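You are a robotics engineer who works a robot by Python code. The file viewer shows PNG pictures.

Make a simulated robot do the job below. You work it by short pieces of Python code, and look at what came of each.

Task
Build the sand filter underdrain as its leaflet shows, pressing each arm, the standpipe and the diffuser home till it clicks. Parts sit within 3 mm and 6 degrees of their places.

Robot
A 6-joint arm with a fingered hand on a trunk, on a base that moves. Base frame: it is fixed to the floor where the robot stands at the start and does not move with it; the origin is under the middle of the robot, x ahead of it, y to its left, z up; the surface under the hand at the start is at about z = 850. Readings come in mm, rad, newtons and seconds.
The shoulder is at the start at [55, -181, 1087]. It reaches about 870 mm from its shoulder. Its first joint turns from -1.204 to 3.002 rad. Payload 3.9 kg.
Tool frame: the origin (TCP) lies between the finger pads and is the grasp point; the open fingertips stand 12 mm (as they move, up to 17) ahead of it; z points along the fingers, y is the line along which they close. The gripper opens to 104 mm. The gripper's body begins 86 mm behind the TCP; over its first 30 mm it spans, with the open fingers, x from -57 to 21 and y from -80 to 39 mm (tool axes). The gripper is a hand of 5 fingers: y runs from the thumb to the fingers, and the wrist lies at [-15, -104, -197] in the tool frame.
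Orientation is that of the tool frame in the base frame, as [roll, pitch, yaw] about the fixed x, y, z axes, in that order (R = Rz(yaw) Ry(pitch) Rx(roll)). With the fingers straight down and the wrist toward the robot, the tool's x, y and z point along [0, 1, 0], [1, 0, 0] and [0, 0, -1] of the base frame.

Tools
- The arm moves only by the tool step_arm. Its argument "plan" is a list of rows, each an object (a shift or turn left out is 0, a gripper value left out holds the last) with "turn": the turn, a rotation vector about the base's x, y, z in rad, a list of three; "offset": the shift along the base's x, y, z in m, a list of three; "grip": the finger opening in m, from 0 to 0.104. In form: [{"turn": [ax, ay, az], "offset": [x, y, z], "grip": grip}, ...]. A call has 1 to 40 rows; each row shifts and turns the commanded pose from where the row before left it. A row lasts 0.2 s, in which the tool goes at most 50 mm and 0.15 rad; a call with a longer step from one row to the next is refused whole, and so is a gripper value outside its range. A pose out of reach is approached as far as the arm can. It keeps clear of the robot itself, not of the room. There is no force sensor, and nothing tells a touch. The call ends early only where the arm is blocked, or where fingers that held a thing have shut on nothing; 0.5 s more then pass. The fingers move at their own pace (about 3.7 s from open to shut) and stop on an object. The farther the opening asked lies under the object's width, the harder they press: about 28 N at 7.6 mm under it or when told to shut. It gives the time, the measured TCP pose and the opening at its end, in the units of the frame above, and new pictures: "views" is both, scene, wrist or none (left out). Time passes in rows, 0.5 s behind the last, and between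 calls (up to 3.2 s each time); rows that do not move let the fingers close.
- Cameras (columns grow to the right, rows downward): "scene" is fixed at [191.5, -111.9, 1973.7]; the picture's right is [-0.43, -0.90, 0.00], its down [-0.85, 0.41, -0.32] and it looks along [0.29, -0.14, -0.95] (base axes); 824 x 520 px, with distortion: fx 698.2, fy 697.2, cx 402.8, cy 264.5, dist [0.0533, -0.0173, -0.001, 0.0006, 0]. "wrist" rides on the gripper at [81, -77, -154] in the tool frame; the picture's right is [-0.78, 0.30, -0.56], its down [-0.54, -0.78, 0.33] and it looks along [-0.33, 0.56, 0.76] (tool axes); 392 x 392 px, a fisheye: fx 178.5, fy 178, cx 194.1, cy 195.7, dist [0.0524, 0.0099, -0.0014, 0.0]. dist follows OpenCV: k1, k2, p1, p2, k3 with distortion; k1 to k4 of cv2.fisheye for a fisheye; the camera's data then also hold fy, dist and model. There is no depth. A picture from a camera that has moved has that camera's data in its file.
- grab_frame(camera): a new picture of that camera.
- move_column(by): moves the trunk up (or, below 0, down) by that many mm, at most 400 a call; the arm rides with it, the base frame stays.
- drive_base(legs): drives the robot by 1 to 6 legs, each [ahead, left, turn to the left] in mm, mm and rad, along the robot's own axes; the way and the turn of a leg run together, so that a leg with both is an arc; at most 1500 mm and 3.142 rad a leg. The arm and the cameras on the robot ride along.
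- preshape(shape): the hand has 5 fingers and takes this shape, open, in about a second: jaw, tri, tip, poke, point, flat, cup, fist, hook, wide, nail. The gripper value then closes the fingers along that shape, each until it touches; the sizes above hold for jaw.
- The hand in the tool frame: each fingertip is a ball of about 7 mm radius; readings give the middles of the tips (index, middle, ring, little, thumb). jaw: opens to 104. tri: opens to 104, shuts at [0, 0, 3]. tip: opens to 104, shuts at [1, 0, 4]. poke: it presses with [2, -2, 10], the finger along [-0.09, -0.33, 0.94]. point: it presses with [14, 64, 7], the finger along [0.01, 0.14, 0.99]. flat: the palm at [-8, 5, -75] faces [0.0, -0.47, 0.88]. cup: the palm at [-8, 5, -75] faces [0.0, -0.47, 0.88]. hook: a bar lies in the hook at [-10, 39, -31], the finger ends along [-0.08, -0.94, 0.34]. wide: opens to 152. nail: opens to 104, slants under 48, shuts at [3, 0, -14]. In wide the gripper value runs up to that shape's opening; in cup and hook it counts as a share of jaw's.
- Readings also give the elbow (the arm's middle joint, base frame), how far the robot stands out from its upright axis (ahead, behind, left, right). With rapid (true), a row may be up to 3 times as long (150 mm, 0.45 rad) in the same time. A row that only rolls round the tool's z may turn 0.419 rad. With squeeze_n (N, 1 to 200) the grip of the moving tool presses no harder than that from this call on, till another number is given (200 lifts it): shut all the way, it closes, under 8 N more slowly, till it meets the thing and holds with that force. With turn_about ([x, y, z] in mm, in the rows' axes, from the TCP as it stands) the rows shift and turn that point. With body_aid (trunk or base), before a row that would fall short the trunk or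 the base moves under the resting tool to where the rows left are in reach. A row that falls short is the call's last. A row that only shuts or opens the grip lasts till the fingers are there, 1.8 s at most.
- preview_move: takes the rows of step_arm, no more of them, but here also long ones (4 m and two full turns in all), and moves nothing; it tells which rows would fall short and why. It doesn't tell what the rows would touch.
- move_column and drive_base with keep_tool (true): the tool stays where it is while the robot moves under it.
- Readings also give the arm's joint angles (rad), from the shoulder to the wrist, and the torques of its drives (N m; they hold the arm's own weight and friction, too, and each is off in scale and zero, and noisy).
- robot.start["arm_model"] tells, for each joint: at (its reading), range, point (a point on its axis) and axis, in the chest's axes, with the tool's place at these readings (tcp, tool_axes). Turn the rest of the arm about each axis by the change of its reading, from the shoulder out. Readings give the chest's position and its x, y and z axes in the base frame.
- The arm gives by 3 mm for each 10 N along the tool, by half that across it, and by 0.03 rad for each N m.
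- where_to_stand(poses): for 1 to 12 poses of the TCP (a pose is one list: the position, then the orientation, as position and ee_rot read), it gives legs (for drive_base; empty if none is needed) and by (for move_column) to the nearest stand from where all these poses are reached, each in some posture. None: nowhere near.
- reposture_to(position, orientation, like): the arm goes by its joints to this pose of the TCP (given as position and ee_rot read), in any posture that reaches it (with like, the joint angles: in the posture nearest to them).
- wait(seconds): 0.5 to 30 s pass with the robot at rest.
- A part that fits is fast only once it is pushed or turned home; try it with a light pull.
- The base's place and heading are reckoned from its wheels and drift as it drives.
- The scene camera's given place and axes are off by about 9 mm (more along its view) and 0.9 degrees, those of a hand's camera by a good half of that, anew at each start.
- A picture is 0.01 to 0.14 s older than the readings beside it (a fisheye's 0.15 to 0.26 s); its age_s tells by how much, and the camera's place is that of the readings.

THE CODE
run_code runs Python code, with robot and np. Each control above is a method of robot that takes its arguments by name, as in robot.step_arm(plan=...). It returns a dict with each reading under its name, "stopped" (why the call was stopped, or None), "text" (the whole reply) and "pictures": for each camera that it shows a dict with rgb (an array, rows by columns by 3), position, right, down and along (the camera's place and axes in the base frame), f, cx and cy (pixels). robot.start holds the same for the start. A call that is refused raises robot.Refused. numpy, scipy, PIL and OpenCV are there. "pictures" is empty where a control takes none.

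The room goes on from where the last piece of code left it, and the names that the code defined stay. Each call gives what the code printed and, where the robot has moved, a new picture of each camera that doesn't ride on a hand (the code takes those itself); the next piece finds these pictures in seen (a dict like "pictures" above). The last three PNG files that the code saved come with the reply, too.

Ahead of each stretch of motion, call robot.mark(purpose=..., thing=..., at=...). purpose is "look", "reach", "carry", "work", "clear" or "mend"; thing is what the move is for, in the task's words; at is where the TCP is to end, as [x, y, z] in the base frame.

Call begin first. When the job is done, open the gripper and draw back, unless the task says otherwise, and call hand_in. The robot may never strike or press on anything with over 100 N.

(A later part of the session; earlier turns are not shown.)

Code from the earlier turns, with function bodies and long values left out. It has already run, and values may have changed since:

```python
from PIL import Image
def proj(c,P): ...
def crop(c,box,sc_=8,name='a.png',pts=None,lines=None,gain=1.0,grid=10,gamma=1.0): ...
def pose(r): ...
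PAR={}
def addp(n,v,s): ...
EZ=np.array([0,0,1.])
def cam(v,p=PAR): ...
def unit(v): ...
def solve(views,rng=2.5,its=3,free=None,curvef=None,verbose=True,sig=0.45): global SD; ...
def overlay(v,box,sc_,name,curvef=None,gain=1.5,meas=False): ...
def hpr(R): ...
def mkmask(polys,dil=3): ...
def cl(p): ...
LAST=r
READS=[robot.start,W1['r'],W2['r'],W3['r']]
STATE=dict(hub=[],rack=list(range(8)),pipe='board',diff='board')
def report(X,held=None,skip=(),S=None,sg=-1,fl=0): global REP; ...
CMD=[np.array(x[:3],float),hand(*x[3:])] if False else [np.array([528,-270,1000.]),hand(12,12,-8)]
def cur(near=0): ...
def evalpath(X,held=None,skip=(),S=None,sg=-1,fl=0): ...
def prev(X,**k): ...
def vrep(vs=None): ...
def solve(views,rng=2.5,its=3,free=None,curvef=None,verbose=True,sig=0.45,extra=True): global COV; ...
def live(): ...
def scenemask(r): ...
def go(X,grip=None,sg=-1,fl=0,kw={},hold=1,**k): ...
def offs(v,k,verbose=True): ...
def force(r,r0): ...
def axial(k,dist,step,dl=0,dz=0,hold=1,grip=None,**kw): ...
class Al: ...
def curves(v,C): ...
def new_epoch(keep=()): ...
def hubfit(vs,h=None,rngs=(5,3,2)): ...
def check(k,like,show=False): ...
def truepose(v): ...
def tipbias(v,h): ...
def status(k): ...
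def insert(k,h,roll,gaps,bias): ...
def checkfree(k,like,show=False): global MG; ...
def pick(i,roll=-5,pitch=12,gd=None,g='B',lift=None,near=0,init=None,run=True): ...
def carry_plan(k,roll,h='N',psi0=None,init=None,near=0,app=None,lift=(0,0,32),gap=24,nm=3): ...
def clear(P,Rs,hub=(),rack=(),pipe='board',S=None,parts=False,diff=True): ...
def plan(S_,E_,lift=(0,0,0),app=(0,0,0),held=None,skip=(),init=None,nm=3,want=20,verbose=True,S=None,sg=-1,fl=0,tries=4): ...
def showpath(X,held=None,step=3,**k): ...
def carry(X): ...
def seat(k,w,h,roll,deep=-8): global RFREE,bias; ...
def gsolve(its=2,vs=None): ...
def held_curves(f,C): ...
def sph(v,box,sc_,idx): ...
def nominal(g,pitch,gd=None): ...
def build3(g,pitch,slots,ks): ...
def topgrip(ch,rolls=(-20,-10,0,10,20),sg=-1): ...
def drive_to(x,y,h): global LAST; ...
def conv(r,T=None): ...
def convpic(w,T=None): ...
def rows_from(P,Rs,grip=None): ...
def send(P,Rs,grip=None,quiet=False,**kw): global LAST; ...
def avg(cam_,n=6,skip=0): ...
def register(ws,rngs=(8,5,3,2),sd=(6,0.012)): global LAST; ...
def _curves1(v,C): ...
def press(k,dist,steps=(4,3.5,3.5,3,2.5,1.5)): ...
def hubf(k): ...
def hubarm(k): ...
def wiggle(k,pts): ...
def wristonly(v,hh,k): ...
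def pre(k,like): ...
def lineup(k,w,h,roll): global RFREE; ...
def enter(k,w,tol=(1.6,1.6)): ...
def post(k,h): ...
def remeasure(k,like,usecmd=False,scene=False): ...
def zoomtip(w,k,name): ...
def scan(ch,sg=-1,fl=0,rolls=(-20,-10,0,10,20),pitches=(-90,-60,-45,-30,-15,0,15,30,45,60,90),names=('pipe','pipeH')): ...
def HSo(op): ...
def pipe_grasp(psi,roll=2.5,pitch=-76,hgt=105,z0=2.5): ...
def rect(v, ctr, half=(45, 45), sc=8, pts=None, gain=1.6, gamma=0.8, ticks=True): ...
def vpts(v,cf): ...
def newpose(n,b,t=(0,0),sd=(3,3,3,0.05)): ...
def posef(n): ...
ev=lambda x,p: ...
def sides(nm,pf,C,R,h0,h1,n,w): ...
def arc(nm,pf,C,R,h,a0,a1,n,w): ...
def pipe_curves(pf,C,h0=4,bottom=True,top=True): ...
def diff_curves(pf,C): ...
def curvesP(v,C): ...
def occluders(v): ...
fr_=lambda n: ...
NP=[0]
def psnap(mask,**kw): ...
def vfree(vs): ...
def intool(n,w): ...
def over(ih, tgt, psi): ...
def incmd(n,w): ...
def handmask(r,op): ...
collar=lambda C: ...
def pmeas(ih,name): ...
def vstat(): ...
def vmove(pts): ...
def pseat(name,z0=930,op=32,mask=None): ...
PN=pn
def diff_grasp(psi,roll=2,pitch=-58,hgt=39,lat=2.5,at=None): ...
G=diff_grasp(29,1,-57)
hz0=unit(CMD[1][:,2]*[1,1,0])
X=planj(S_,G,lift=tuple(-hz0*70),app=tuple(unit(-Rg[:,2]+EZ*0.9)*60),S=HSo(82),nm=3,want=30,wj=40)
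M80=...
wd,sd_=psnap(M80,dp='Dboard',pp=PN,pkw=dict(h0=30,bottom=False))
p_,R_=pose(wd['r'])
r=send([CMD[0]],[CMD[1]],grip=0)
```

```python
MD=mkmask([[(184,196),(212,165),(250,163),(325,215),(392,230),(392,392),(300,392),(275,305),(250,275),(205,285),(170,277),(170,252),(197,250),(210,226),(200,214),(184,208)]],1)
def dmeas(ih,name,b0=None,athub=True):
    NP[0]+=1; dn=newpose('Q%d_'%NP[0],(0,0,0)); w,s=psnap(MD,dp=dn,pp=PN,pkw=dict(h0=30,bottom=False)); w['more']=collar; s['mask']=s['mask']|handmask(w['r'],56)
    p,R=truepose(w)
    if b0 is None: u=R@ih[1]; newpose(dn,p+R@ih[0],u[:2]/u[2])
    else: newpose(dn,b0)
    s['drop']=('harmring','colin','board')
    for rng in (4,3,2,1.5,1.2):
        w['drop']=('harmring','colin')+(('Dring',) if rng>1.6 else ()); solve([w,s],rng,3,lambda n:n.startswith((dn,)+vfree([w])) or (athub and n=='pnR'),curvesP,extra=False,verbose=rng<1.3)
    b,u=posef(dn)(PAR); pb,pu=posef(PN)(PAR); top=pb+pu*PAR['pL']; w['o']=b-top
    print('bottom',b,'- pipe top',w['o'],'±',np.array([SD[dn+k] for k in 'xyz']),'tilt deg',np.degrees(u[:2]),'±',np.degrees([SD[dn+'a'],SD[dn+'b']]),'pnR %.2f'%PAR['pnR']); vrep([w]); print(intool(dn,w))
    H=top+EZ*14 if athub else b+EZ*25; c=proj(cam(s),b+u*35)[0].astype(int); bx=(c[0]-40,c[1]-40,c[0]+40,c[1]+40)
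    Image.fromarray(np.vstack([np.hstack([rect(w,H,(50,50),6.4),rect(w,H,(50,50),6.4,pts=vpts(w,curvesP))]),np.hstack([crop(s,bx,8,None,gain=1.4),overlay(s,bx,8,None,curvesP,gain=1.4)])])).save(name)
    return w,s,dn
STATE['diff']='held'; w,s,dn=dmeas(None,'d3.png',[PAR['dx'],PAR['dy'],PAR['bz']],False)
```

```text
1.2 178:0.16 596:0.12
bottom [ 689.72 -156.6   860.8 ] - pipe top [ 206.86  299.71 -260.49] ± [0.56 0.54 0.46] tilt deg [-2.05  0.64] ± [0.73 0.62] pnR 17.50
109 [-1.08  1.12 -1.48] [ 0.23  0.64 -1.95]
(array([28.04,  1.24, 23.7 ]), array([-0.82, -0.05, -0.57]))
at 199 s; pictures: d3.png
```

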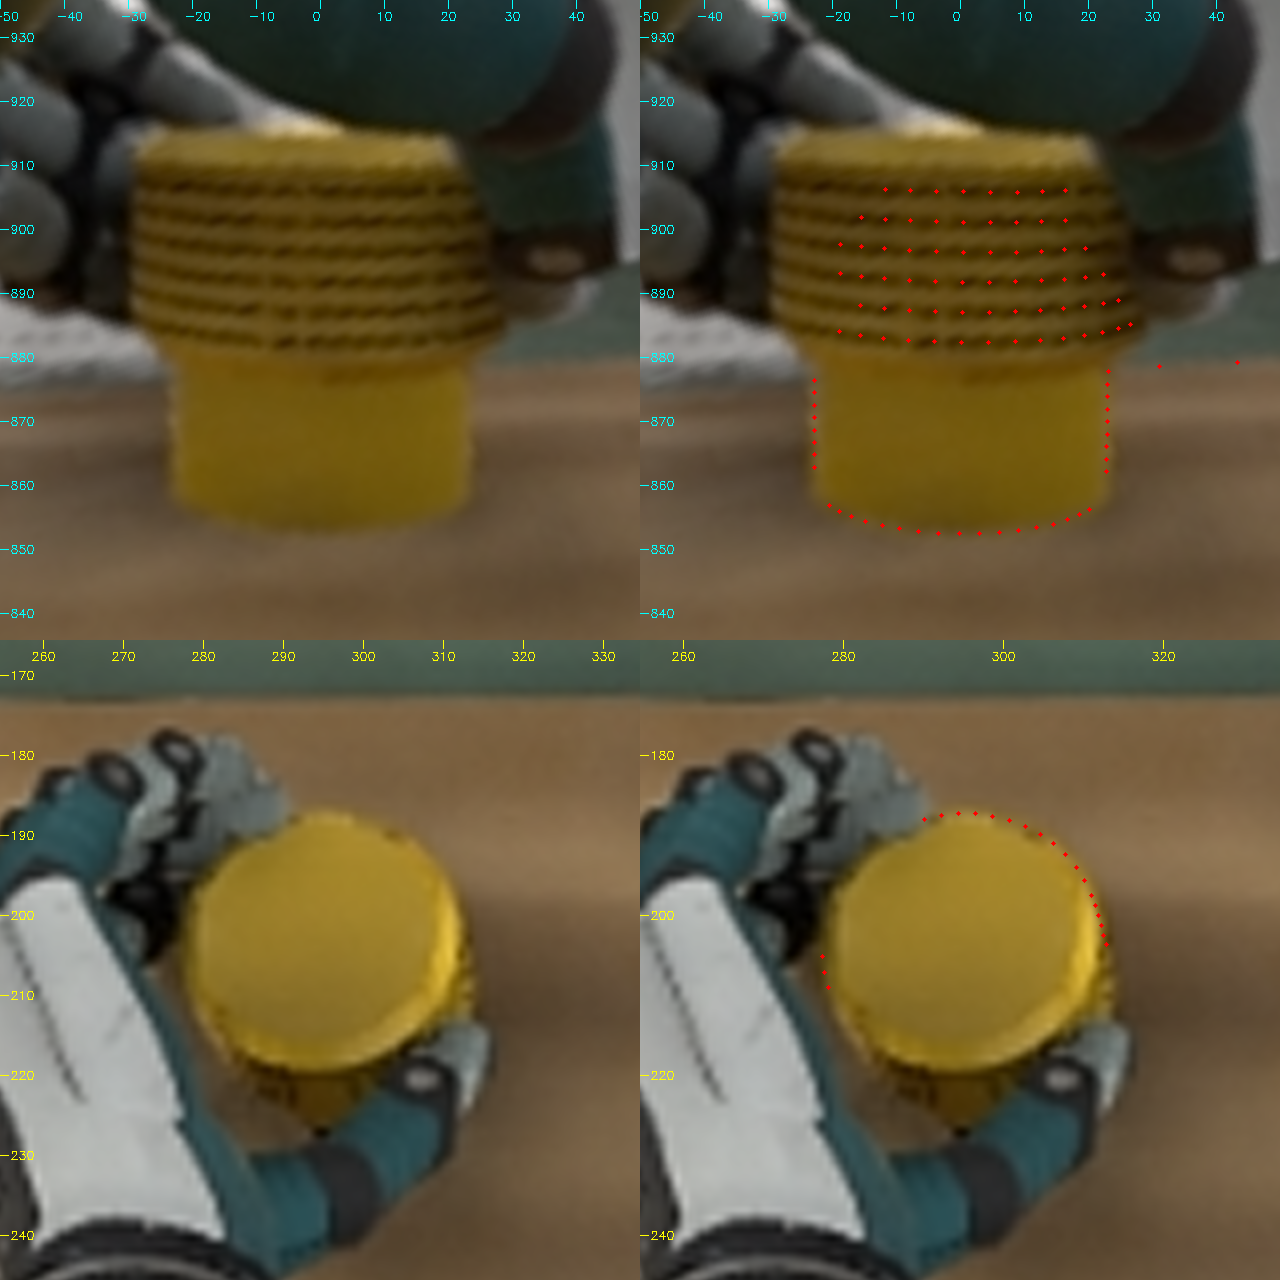

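```python
ih=incmd(dn,w); iht=intool(dn,w); HD=np.array([(*(ih[0]+ih[1]*s_),r_) for s_,r_ in((18,28),(38,33))])
pb,pu=posef(PN)(PAR); TOP=pb+pu*PAR['pL']; print(TOP)
for psi in (-22,-19,-16,-13,-10,-7):
    Es=np.array([over(ih,TOP+EZ*z,psi) for z in (25,7,-30)]); q,ql,o=evalpath(Es); print(psi,ql.round(2),q[1].round(2))
E=over(ih,TOP+EZ*7,-15); print(E)
X=planj(cur(29),E,lift=(0,0,85),app=(0,0,20),held=HD,S=HSo(54),nm=2,want=24,wj=30); print(prev(X)); showpath(X,HD,step=1,S=HSo(54))
```

```text
[ 482.86 -456.31 1121.29]
-22 [0.04 0.07 0.14] [ 0.24  0.75 -0.    1.9  -0.34 -1.94  0.01]
-19 [0.05 0.09 0.16] [ 0.19  0.8  -0.    1.94 -0.27 -1.92  0.03]
-16 [0.07 0.11 0.18] [ 0.14  0.86 -0.    1.99 -0.2  -1.9   0.07]
-13 [0.1  0.13 0.21] [ 0.06  0.94 -0.    2.04 -0.11 -1.88  0.14]
-10 [-0.15  0.06  0.24] [-0.05  1.08 -0.    2.1   0.02 -1.84  0.27]
-7 [-0.21 -0.19  0.17] [-0.38  1.57 -0.    2.2   0.35 -1.7   0.79]
[ 484.31 -455.69 1165.68  -15.      2.48  -55.44]
path: qual 0.09 (at 0.89) jump 0.02 len 503 zmax 1178 {'table': 22, 'pipe': 25, 'rail': 17, 'Htable': -8, 'Hpipe': -8}
True
15 rows
[ 689. -155.  913.   29.    1.  -57.] 0.25 {'Htable': 6}
[ 689. -155.  941.   29.    1.  -57.] 0.23 {}
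[ 683. -163.  977.   28.    1.  -57.] 0.22 {}
[ 665. -186. 1008.   24.    1.  -57.] 0.23 {}
[ 645. -212. 1033.   20.    1.  -57.] 0.27 {}
[ 624. -240. 1056.   15.    1.  -57.] 0.33 {}
[ 603. -269. 1077.   11.    1.  -56.] 0.41 {}
[ 582. -298. 1098.    6.    1.  -56.] 0.51 {}
[ 561. -329. 1118.    2.    2.  -56.] 0.47 {}
[ 540. -360. 1136.   -3.    2.  -56.] 0.36 {}
[ 521. -391. 1153.   -7.    2.  -56.] 0.25 {'Hpipe': 26}
[ 505. -419. 1167.  -10.    2.  -56.] 0.17 {'Hpipe': 2}
[ 493. -440. 1176.  -13.    2.  -56.] 0.11 {'Hpipe': 1}
[ 486. -453. 1177.  -15.    2.  -55.] 0.09 {'Hpipe': 3}
[ 484. -456. 1166.  -15.    2.  -55.] 0.11 {'pipe': 25, 'Hpipe': -8}
at 199 s; pictures: scene
```

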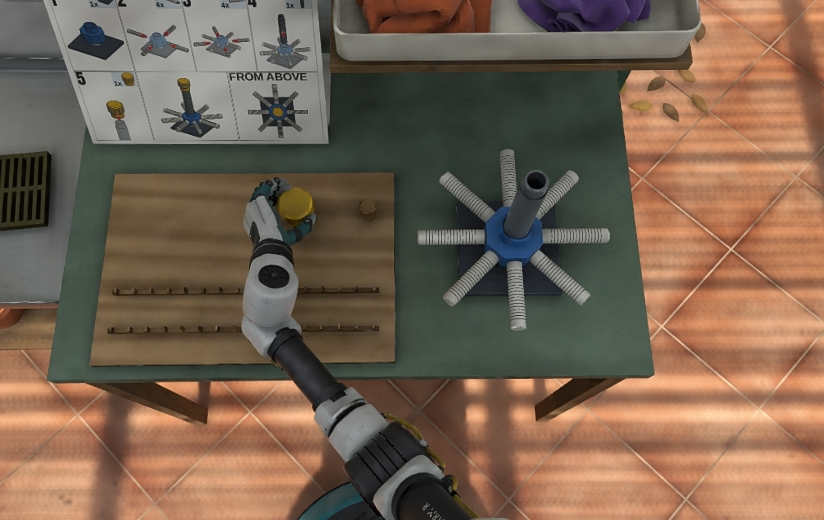

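```python
dist_=np.linalg.norm(X[:,:2]-E[:2],axis=1); X3=X.copy(); X3[:,2]+=8*np.sin(np.pi*np.interp(dist_,[2,50,220],[0,0.5,1]))**2
report(X3,HD,S=HSo(54)); assert prev(X3) and REP['q']>0.06 and REP['cl']['shelf']>40
robot.mark(purpose='carry',thing='diffuser',at=cl(E[:3])); r=go(X3,hold=0,v1=0.1,v0=0.12); print(r['fingertips'],r['joint angles'])
```

```text
path: qual 0.09 (at 0.89) jump 0.02 len 505 zmax 1178 {'table': 22, 'pipe': 25, 'rail': 17, 'Htable': -8, 'Hpipe': -8}
t 203.8 17 rows; pos [ 484.39 -456.01 1168.2 ] err [ 0.08 -0.32  2.52] mrad [ 6.43  0.1  -0.85] grip 43.8  
[[6.6, 31.0, 4.5], [-12.2, 30.8, 4.7], [-26.9, 24.4, -0.4], [-42.7, 27.2, -11.5], [0.6, -33.9, 3.2]] [0.129, 0.892, 0.0, 2.023, -0.164, -1.915, 0.082]
at 204 s; pictures: scene
```

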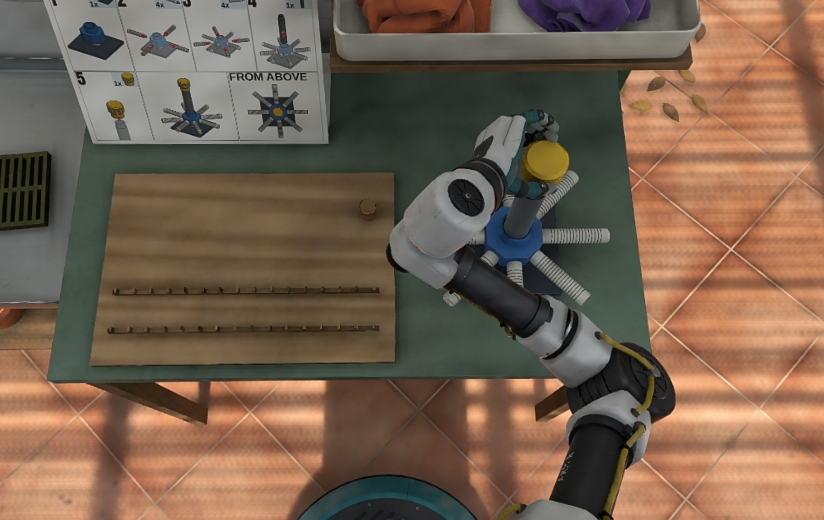

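```python
w,s,dn=dmeas(iht,'d4.png'); overlay(w,(0,0,392,392),3,'d4b.png',curvesP);
```

```text
1.2 552:0.16 271:0.13
bottom [ 481.85 -456.93 1130.66] - pipe top [-1.01 -0.62  9.37] ± [0.28 0.42 0.41] tilt deg [ 0.33 -0.11] ± [0.5  0.68] pnR 17.50
111 [-0.72  1.99  0.18] [ 1.73 -0.06  0.17]
(array([28.47,  0.2 , 23.83]), array([-0.82, -0.04, -0.57]))
at 204 s; pictures: d4.png, d4b.png
```

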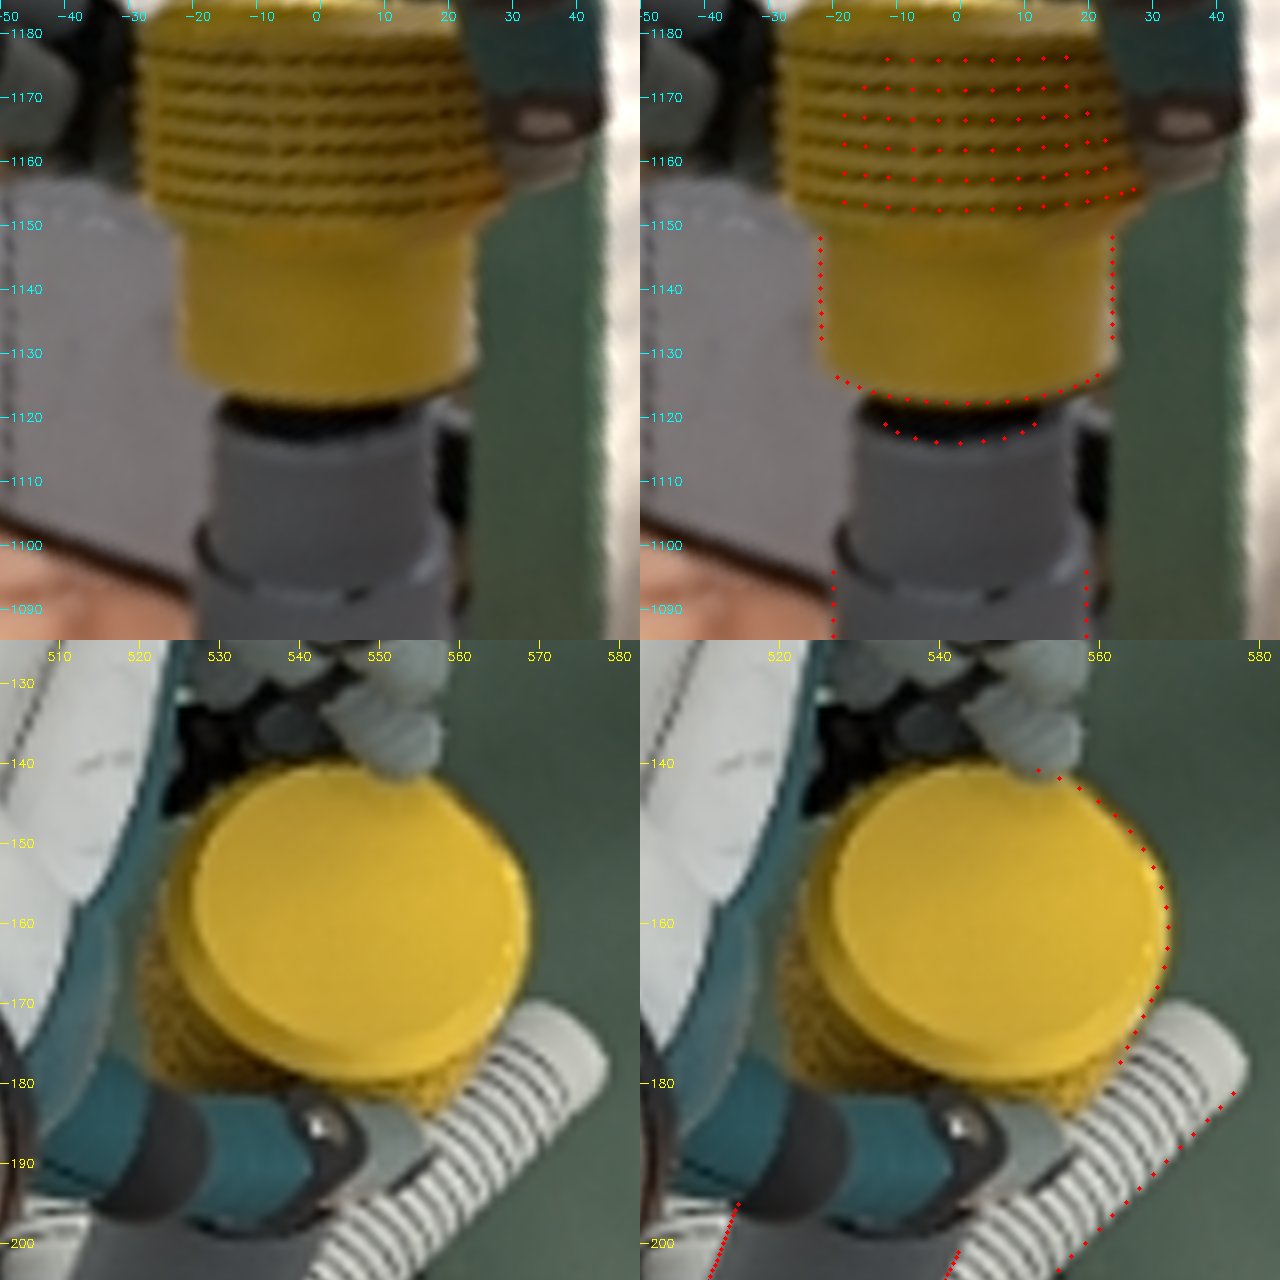

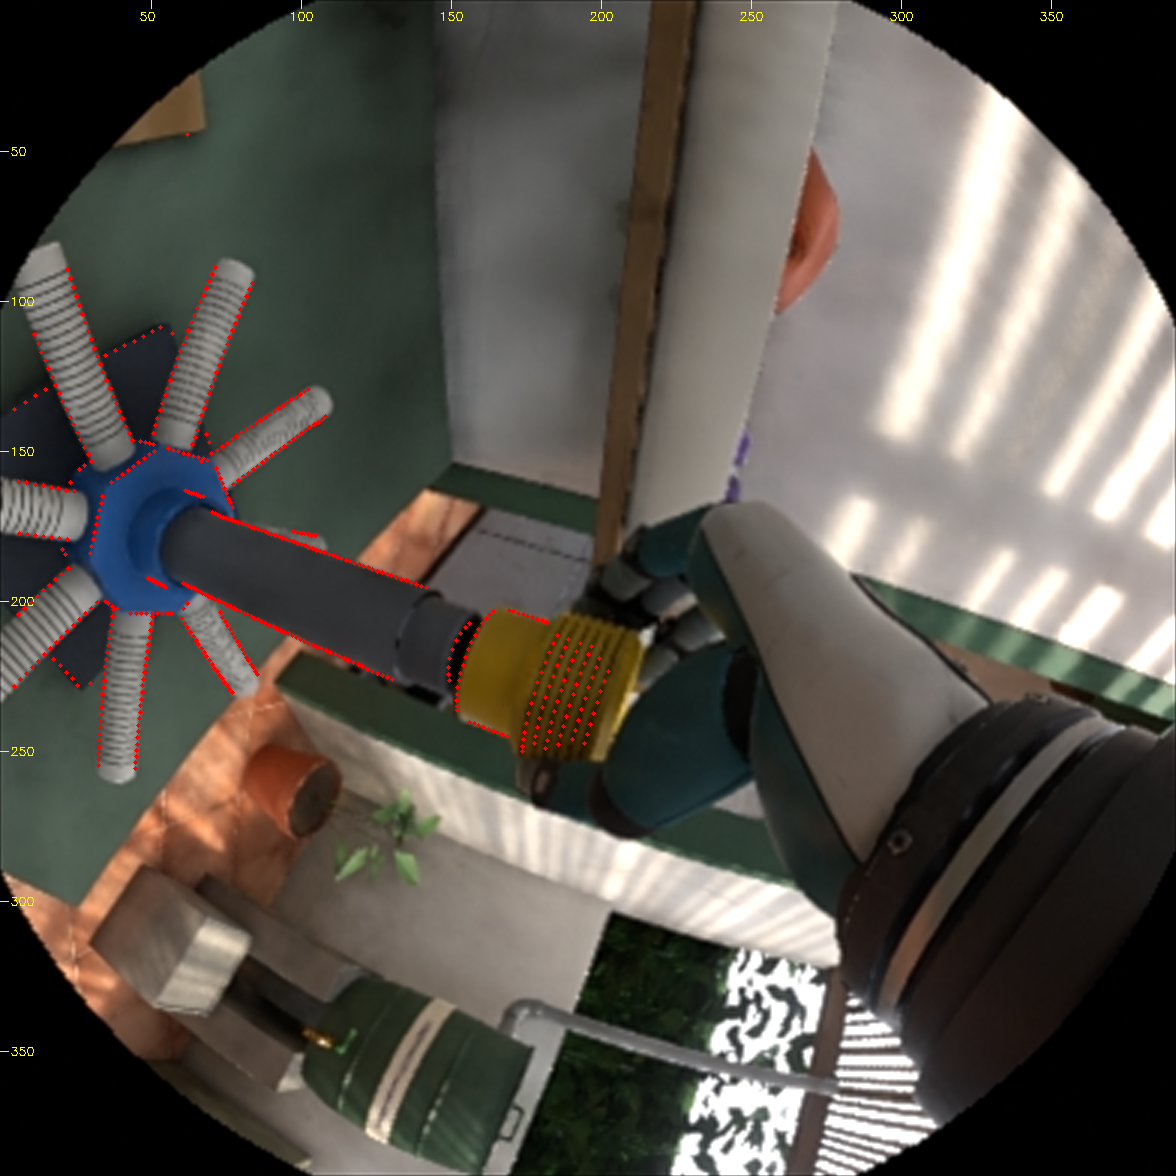

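```python
iht=intool(dn,w); RFREE=LAST
e=vmove([(0.5,0.3,-2.5),(0.8,0.55,-5),(0.8,0.55,-6.6)]); RFREE=LAST
```

```text
t 204.8 z 1159.8 cmd 1159.1 err [-0.12  0.83  0.72] mrad [ 4. -1. -1.] F [-0.09  1.14  0.43] grip 43.2
at 205 s; pictures: scene
```

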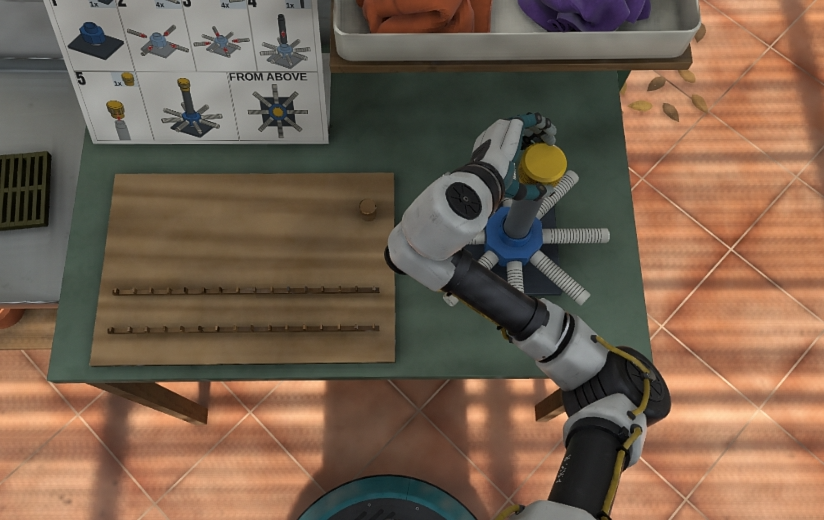

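```python
def pipe_curves(pf,C,h0=4,bottom=True,top=True):
    b,u=pf(PAR); hi=unit(C-b-u*190)@u>0.7; o=sides('Pside',pf,C,'pR',h0,166,56,0.9)
    if top and hi: o+=arc('Pbore',pf,C,'pri','pL',0,2*np.pi,24,0.9)
    if top and not hi: o+=sides('Pneckside',pf,C,'pnR',175,186,7,0.9)
    return o
addp('pnR',16.8,1)
w,s,dn=dmeas(iht,'d5.png')
b,u=posef(dn)(PAR); c0=proj(cam(s),b+u*PAR['dh2'])[0]; yy,xx=np.mgrid[:520,:824]; rr=np.hypot(xx-c0[0],yy-c0[1]); an=np.degrees(np.arctan2(-(yy-c0[1]),xx-c0[0]))
s['mask']=s['mask']&~((rr<30)&((an>95)|(an<-150)|((an<50)&(an>-60)))); s['mask']|=(rr<30)&(an>50)&(an<95)
for rng in (1.5,1.2): solve([w,s],rng,3,lambda n:n.startswith((dn,)+vfree([w])) or n=='pnR',curvesP,extra=False,verbose=False)
b,u=posef(dn)(PAR); print('more outline',b-TOP,np.degrees(u[:2]),intool(dn,w)); overlay(s,(int(c0[0])-35,int(c0[1])-32,int(c0[0])+35,int(c0[1])+38),12,'d5b.png',curvesP,gain=1.8)
keep=dict(PAR)
for rng in (1.5,1.2): solve([w],rng,3,lambda n:n.startswith((dn,)+vfree([w])) or n=='pnR',curvesP,extra=False,verbose=False)
b,u=posef(dn)(PAR); print('wrist only',b-TOP,np.array([SD[dn+k] for k in 'xyz']),np.degrees(u[:2])); PAR.update(keep)
```

```text
1.2 558:0.17 267:0.12
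bottom [ 482.78 -456.38 1123.58] - pipe top [-0.08 -0.08  2.29] ± [0.29 0.47 0.56] tilt deg [0.8  0.13] ± [0.51 0.68] pnR 17.24
113 [0.5  1.05 0.  ] [-1.22  0.24 -0.01]
(array([27.83, -0.12, 24.16]), array([-0.82, -0.03, -0.57]))
more outline [-0.14  0.01  2.28] [0.77 0.12] (array([27.86, -0.19, 24.09]), array([-0.82, -0.03, -0.57]))
wrist only [-0.27  1.68  3.52] [0.3  1.16 0.9 ] [0.7  1.83]
at 205 s; pictures: d5.png, d5b.png
```

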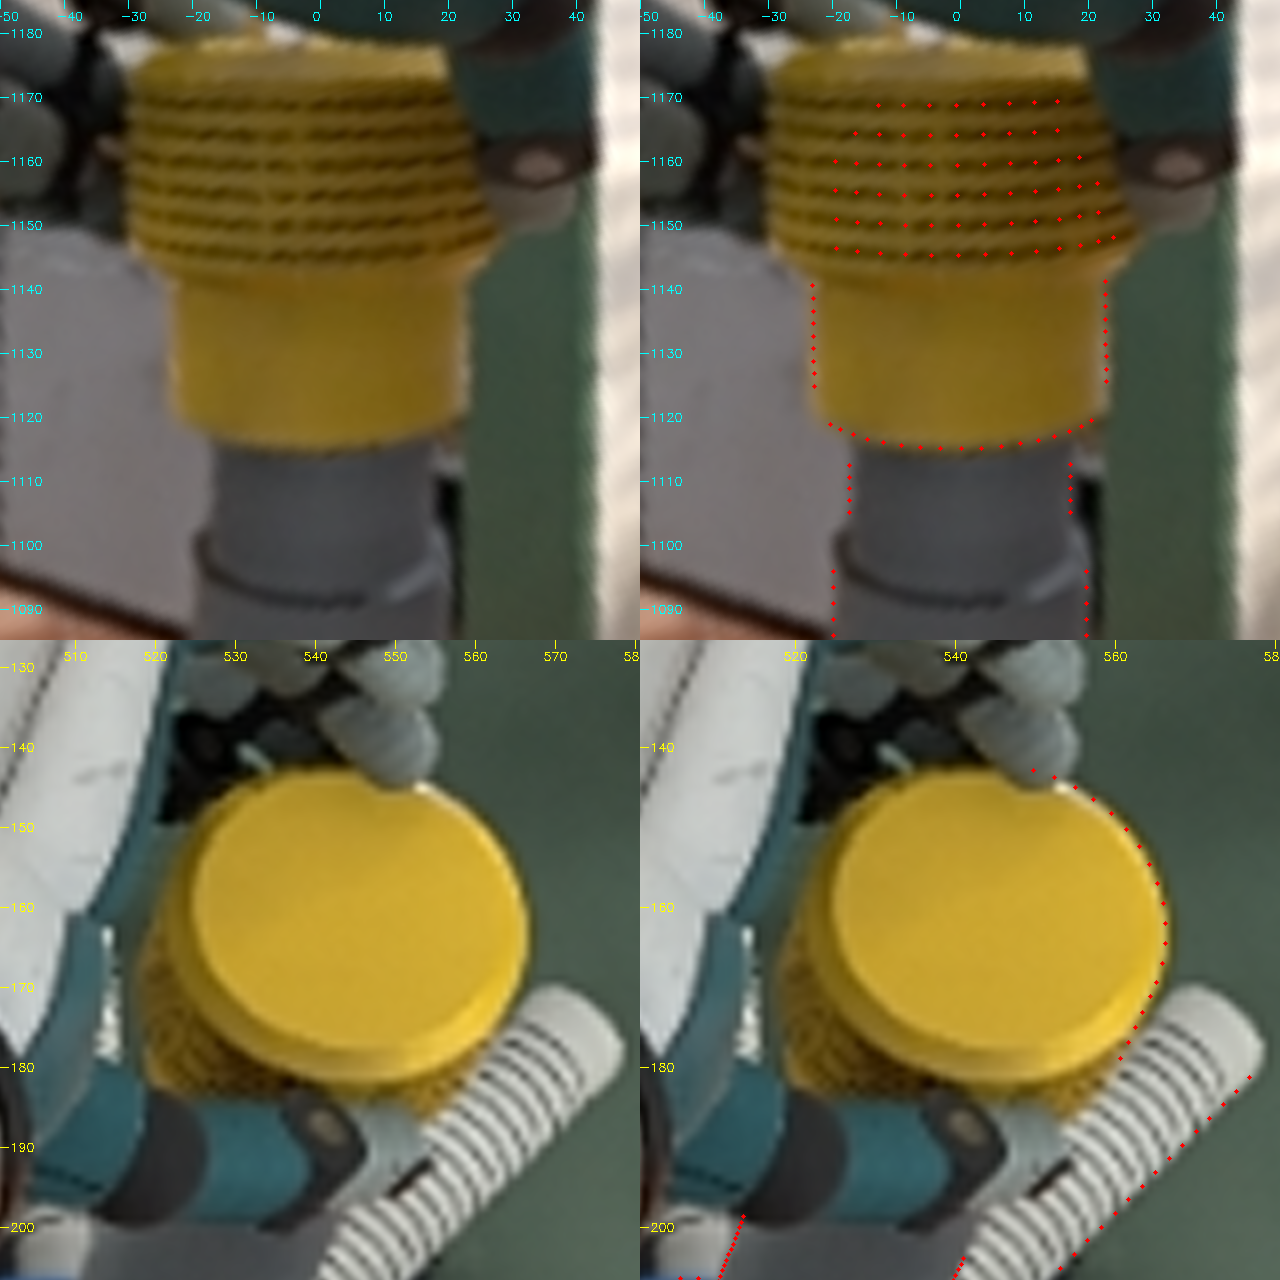

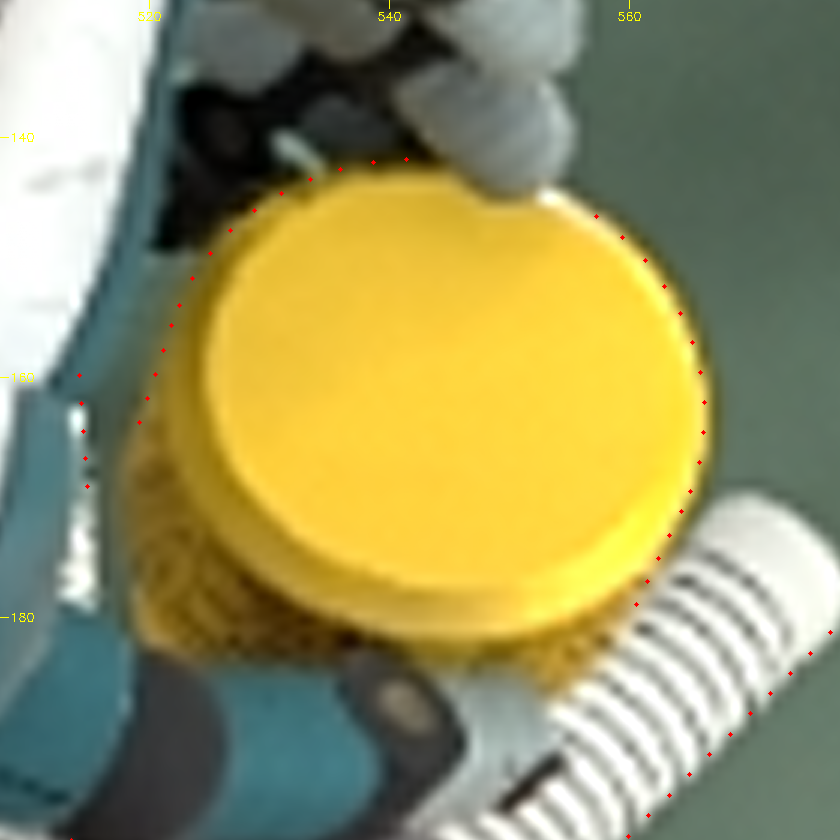

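```python
ZC0=CMD[0][2]; iht=intool(dn,w)
robot.mark(purpose='work',thing='diffuser',at=cl(CMD[0]-[0,0,23]))
e=vmove([(0,-0.1,-t) for t in (1,2.8,5.5,9)])
if e[2]<3.2 and force(LAST,RFREE)[2]>-4:
    RFREE=LAST; e=vmove([(-0.3,0,-t) for t in (4,8,12,15.5,19,22,24)])
```

```text
t 205.9 z 1151.4 cmd 1150.1 err [0.49 1.63 1.32] mrad [ 4. -1. -1.] F [ 0.02 -0.44 -0.65] grip 43.3
t 207.5 z 1136.1 cmd 1126.1 err [ 0.19  1.83 10.02] mrad [ -9. -14.  -2.] F [ -0.79   1.23 -17.54] grip 43.4
at 208 s; pictures: scene
```

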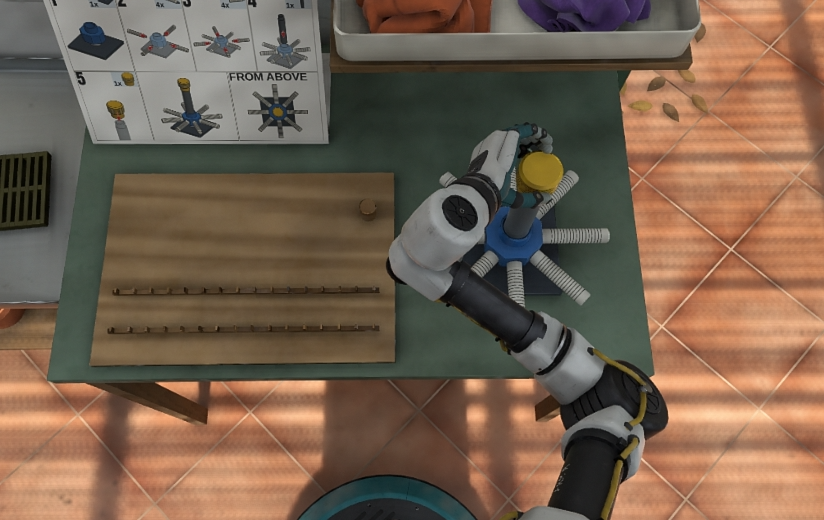

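```python
w,s,dn=dmeas((iht[0]+iht[1]*1.3,iht[1]),'d6.png'); dn0=dn
```

```text
1.2 549:0.17 269:0.13
bottom [ 482.86 -457.38 1099.96] - pipe top [ -0.01  -1.08 -21.33] ± [0.29 0.47 0.51] tilt deg [0.57 0.26] ± [0.51 0.69] pnR 16.80
115 [ 0.42  1.38 -0.07] [0.01 2.44 0.41]
(array([26.53,  0.03, 24.69]), array([-0.82, -0.02, -0.57]))
at 208 s; pictures: d6.png
```

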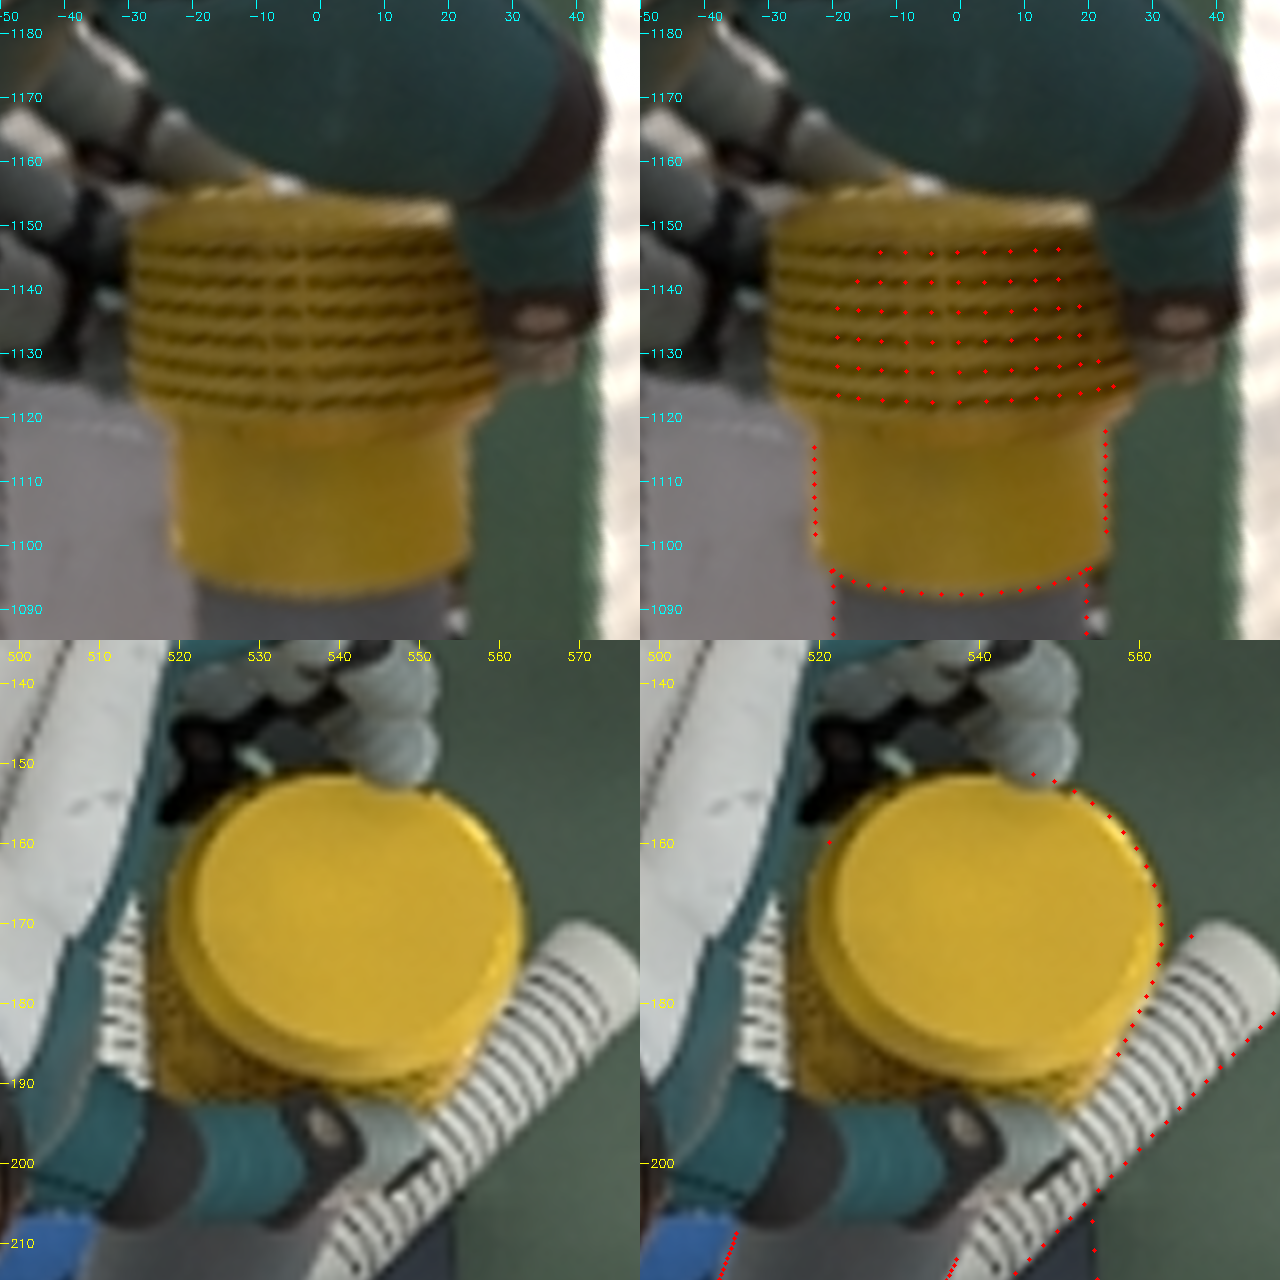

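```python
g=ZC0-23.3+3.7-CMD[0][2]; print(g)
e=vmove([(0,0,t) for t in (-1.5,-1.5,3.5,g-5,g-2.5,g-0.9,g)])
```

```text
13.400000000000091
t 209.2 z 1141.2 cmd 1139.5 err [0.88 0.83 1.72] mrad [ 4. -2. -1.] F [-1.46  2.4   2.18] grip 43.4
at 209 s; pictures: scene
```

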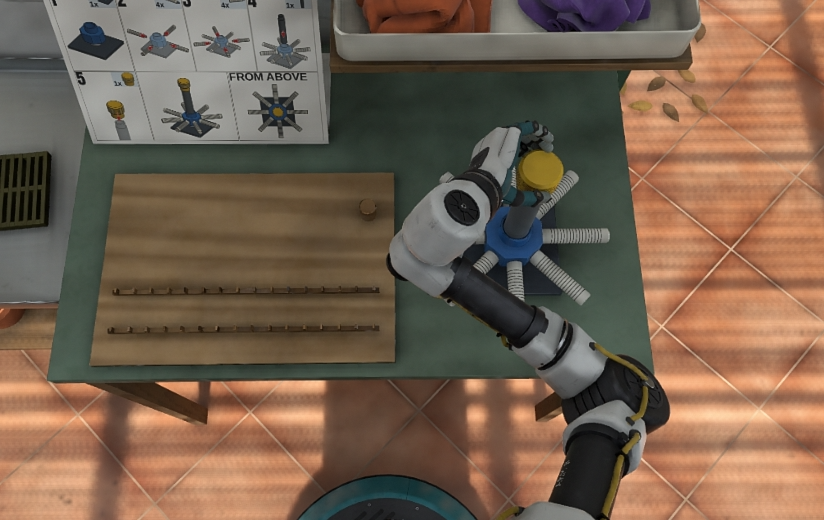

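```python
w,s,dn=dmeas((iht[0]-iht[1]*0.3,iht[1]),'d7.png'); print(posef(dn)(PAR)[0]-posef(dn0)(PAR)[0])
for r in READS[-4:]: print(r['joint torques'])
```

```text
1.2 562:0.17 266:0.14
bottom [ 482.97 -457.   1101.93] - pipe top [  0.11  -0.7  -19.35] ± [0.29 0.46 0.52] tilt deg [0.59 0.07] ± [0.51 0.67] pnR 16.80
117 [-0.02  1.51 -1.36] [ 1.57 -0.19  0.81]
(array([28.01,  0.28, 25.03]), array([-0.82, -0.03, -0.57]))
[0.11 0.38 1.98]
[8.26, 10.88, -0.58, 3.91, -1.41, 0.39, -0.02]
[7.44, 10.86, -0.2, 3.87, -1.42, 0.41, 0.03]
[1.21, 3.87, -0.33, 0.75, 2.02, -0.27, 0.41]
[7.87, 11.36, -0.46, 4.85, -1.63, 0.28, -0.04]
at 209 s; pictures: d7.png
```

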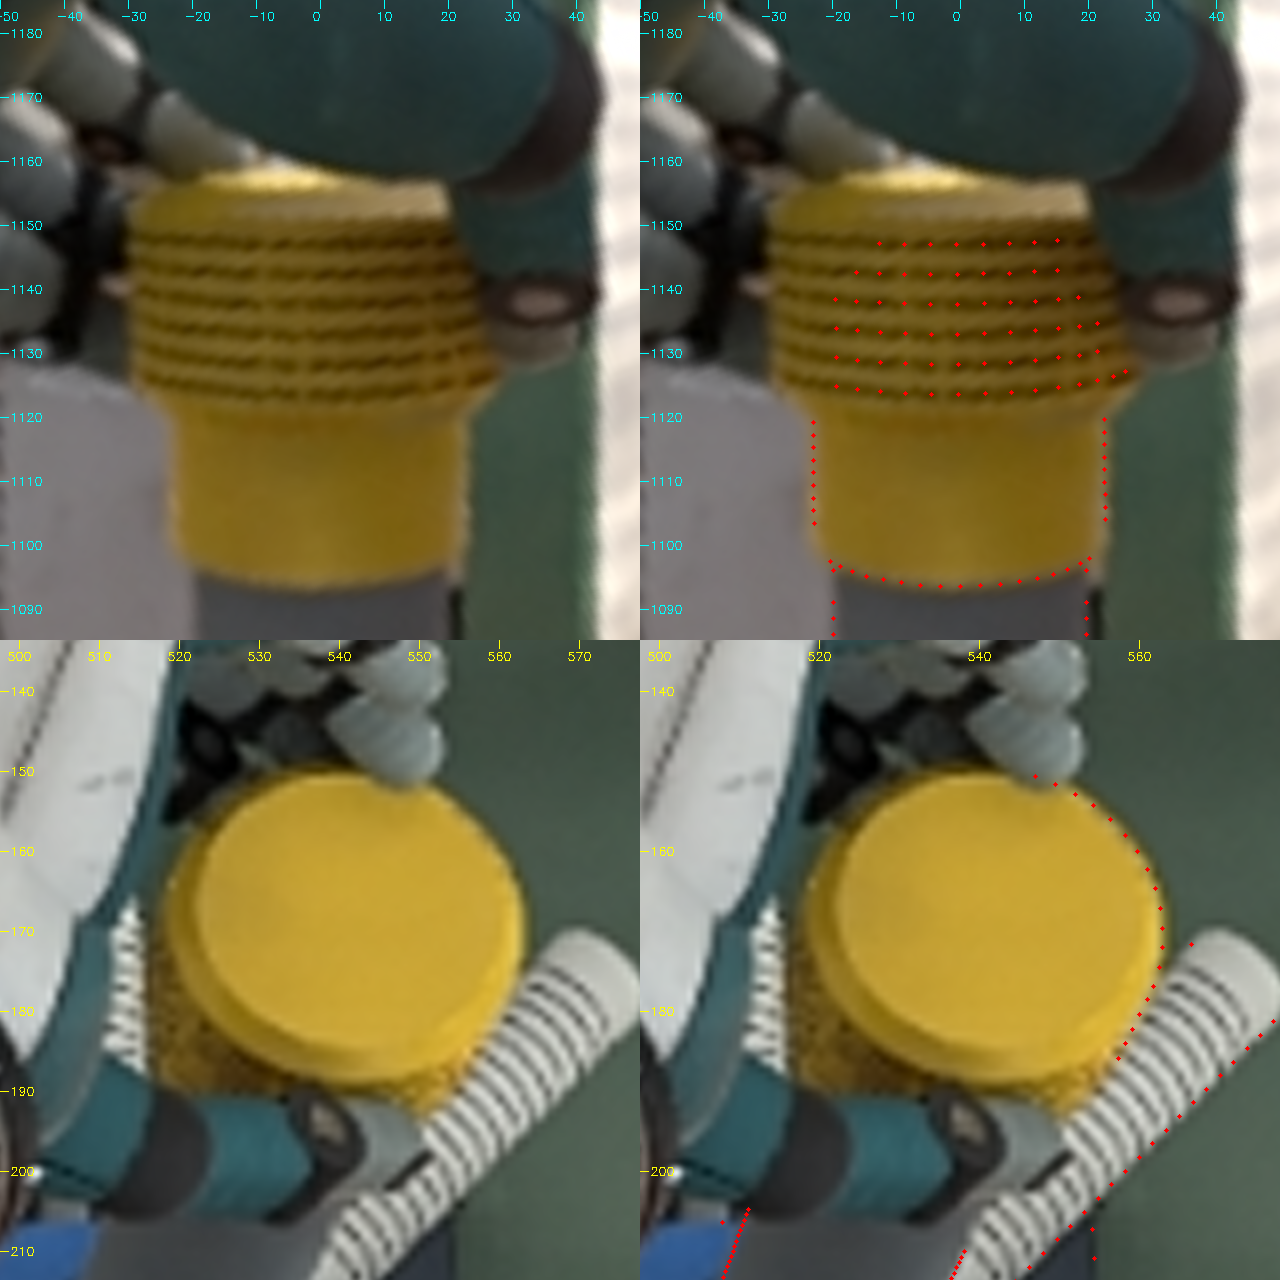

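```python
g=ZC0+0.8-CMD[0][2]; robot.mark(purpose='mend',thing='diffuser',at=cl(CMD[0]+[0,0,g]))
e=vmove([(0,0,t*g) for t in (0.2,0.55,0.87,1)])
```

```text
t 210.3 z 1161.9 cmd 1159.9 err [0.88 0.43 2.02] mrad [ 2. -1. -2.] F [-0.79  0.84  1.48] grip 43.4
at 210 s; pictures: scene
```

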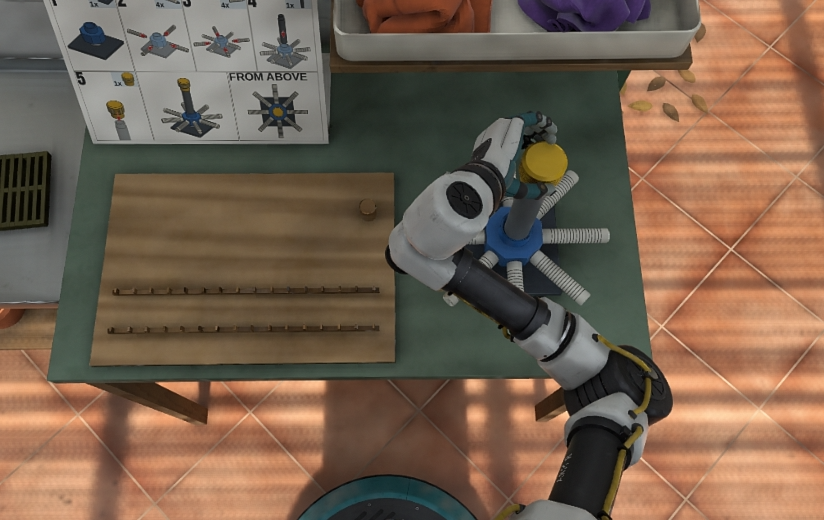

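```python
w,s,dn=dmeas(intool(dn,w),'d8.png'); print(LAST['joint torques'])
```

```text
1.2 566:0.17 267:0.18
bottom [ 483.68 -457.98 1122.15] - pipe top [ 0.81 -1.67  0.87] ± [0.33 0.47 0.57] tilt deg [ 0.9  -0.61] ± [0.53 0.7 ] pnR 19.31
119 [ 0.34  2.   -1.17] [ 2.54 -1.63  1.41]
(array([27.82,  0.84, 26.06]), array([-0.82, -0.02, -0.57]))
[8.41, 12.0, -0.28, 4.25, -1.38, 0.24, -0.03]
at 210 s; pictures: d8.png
```

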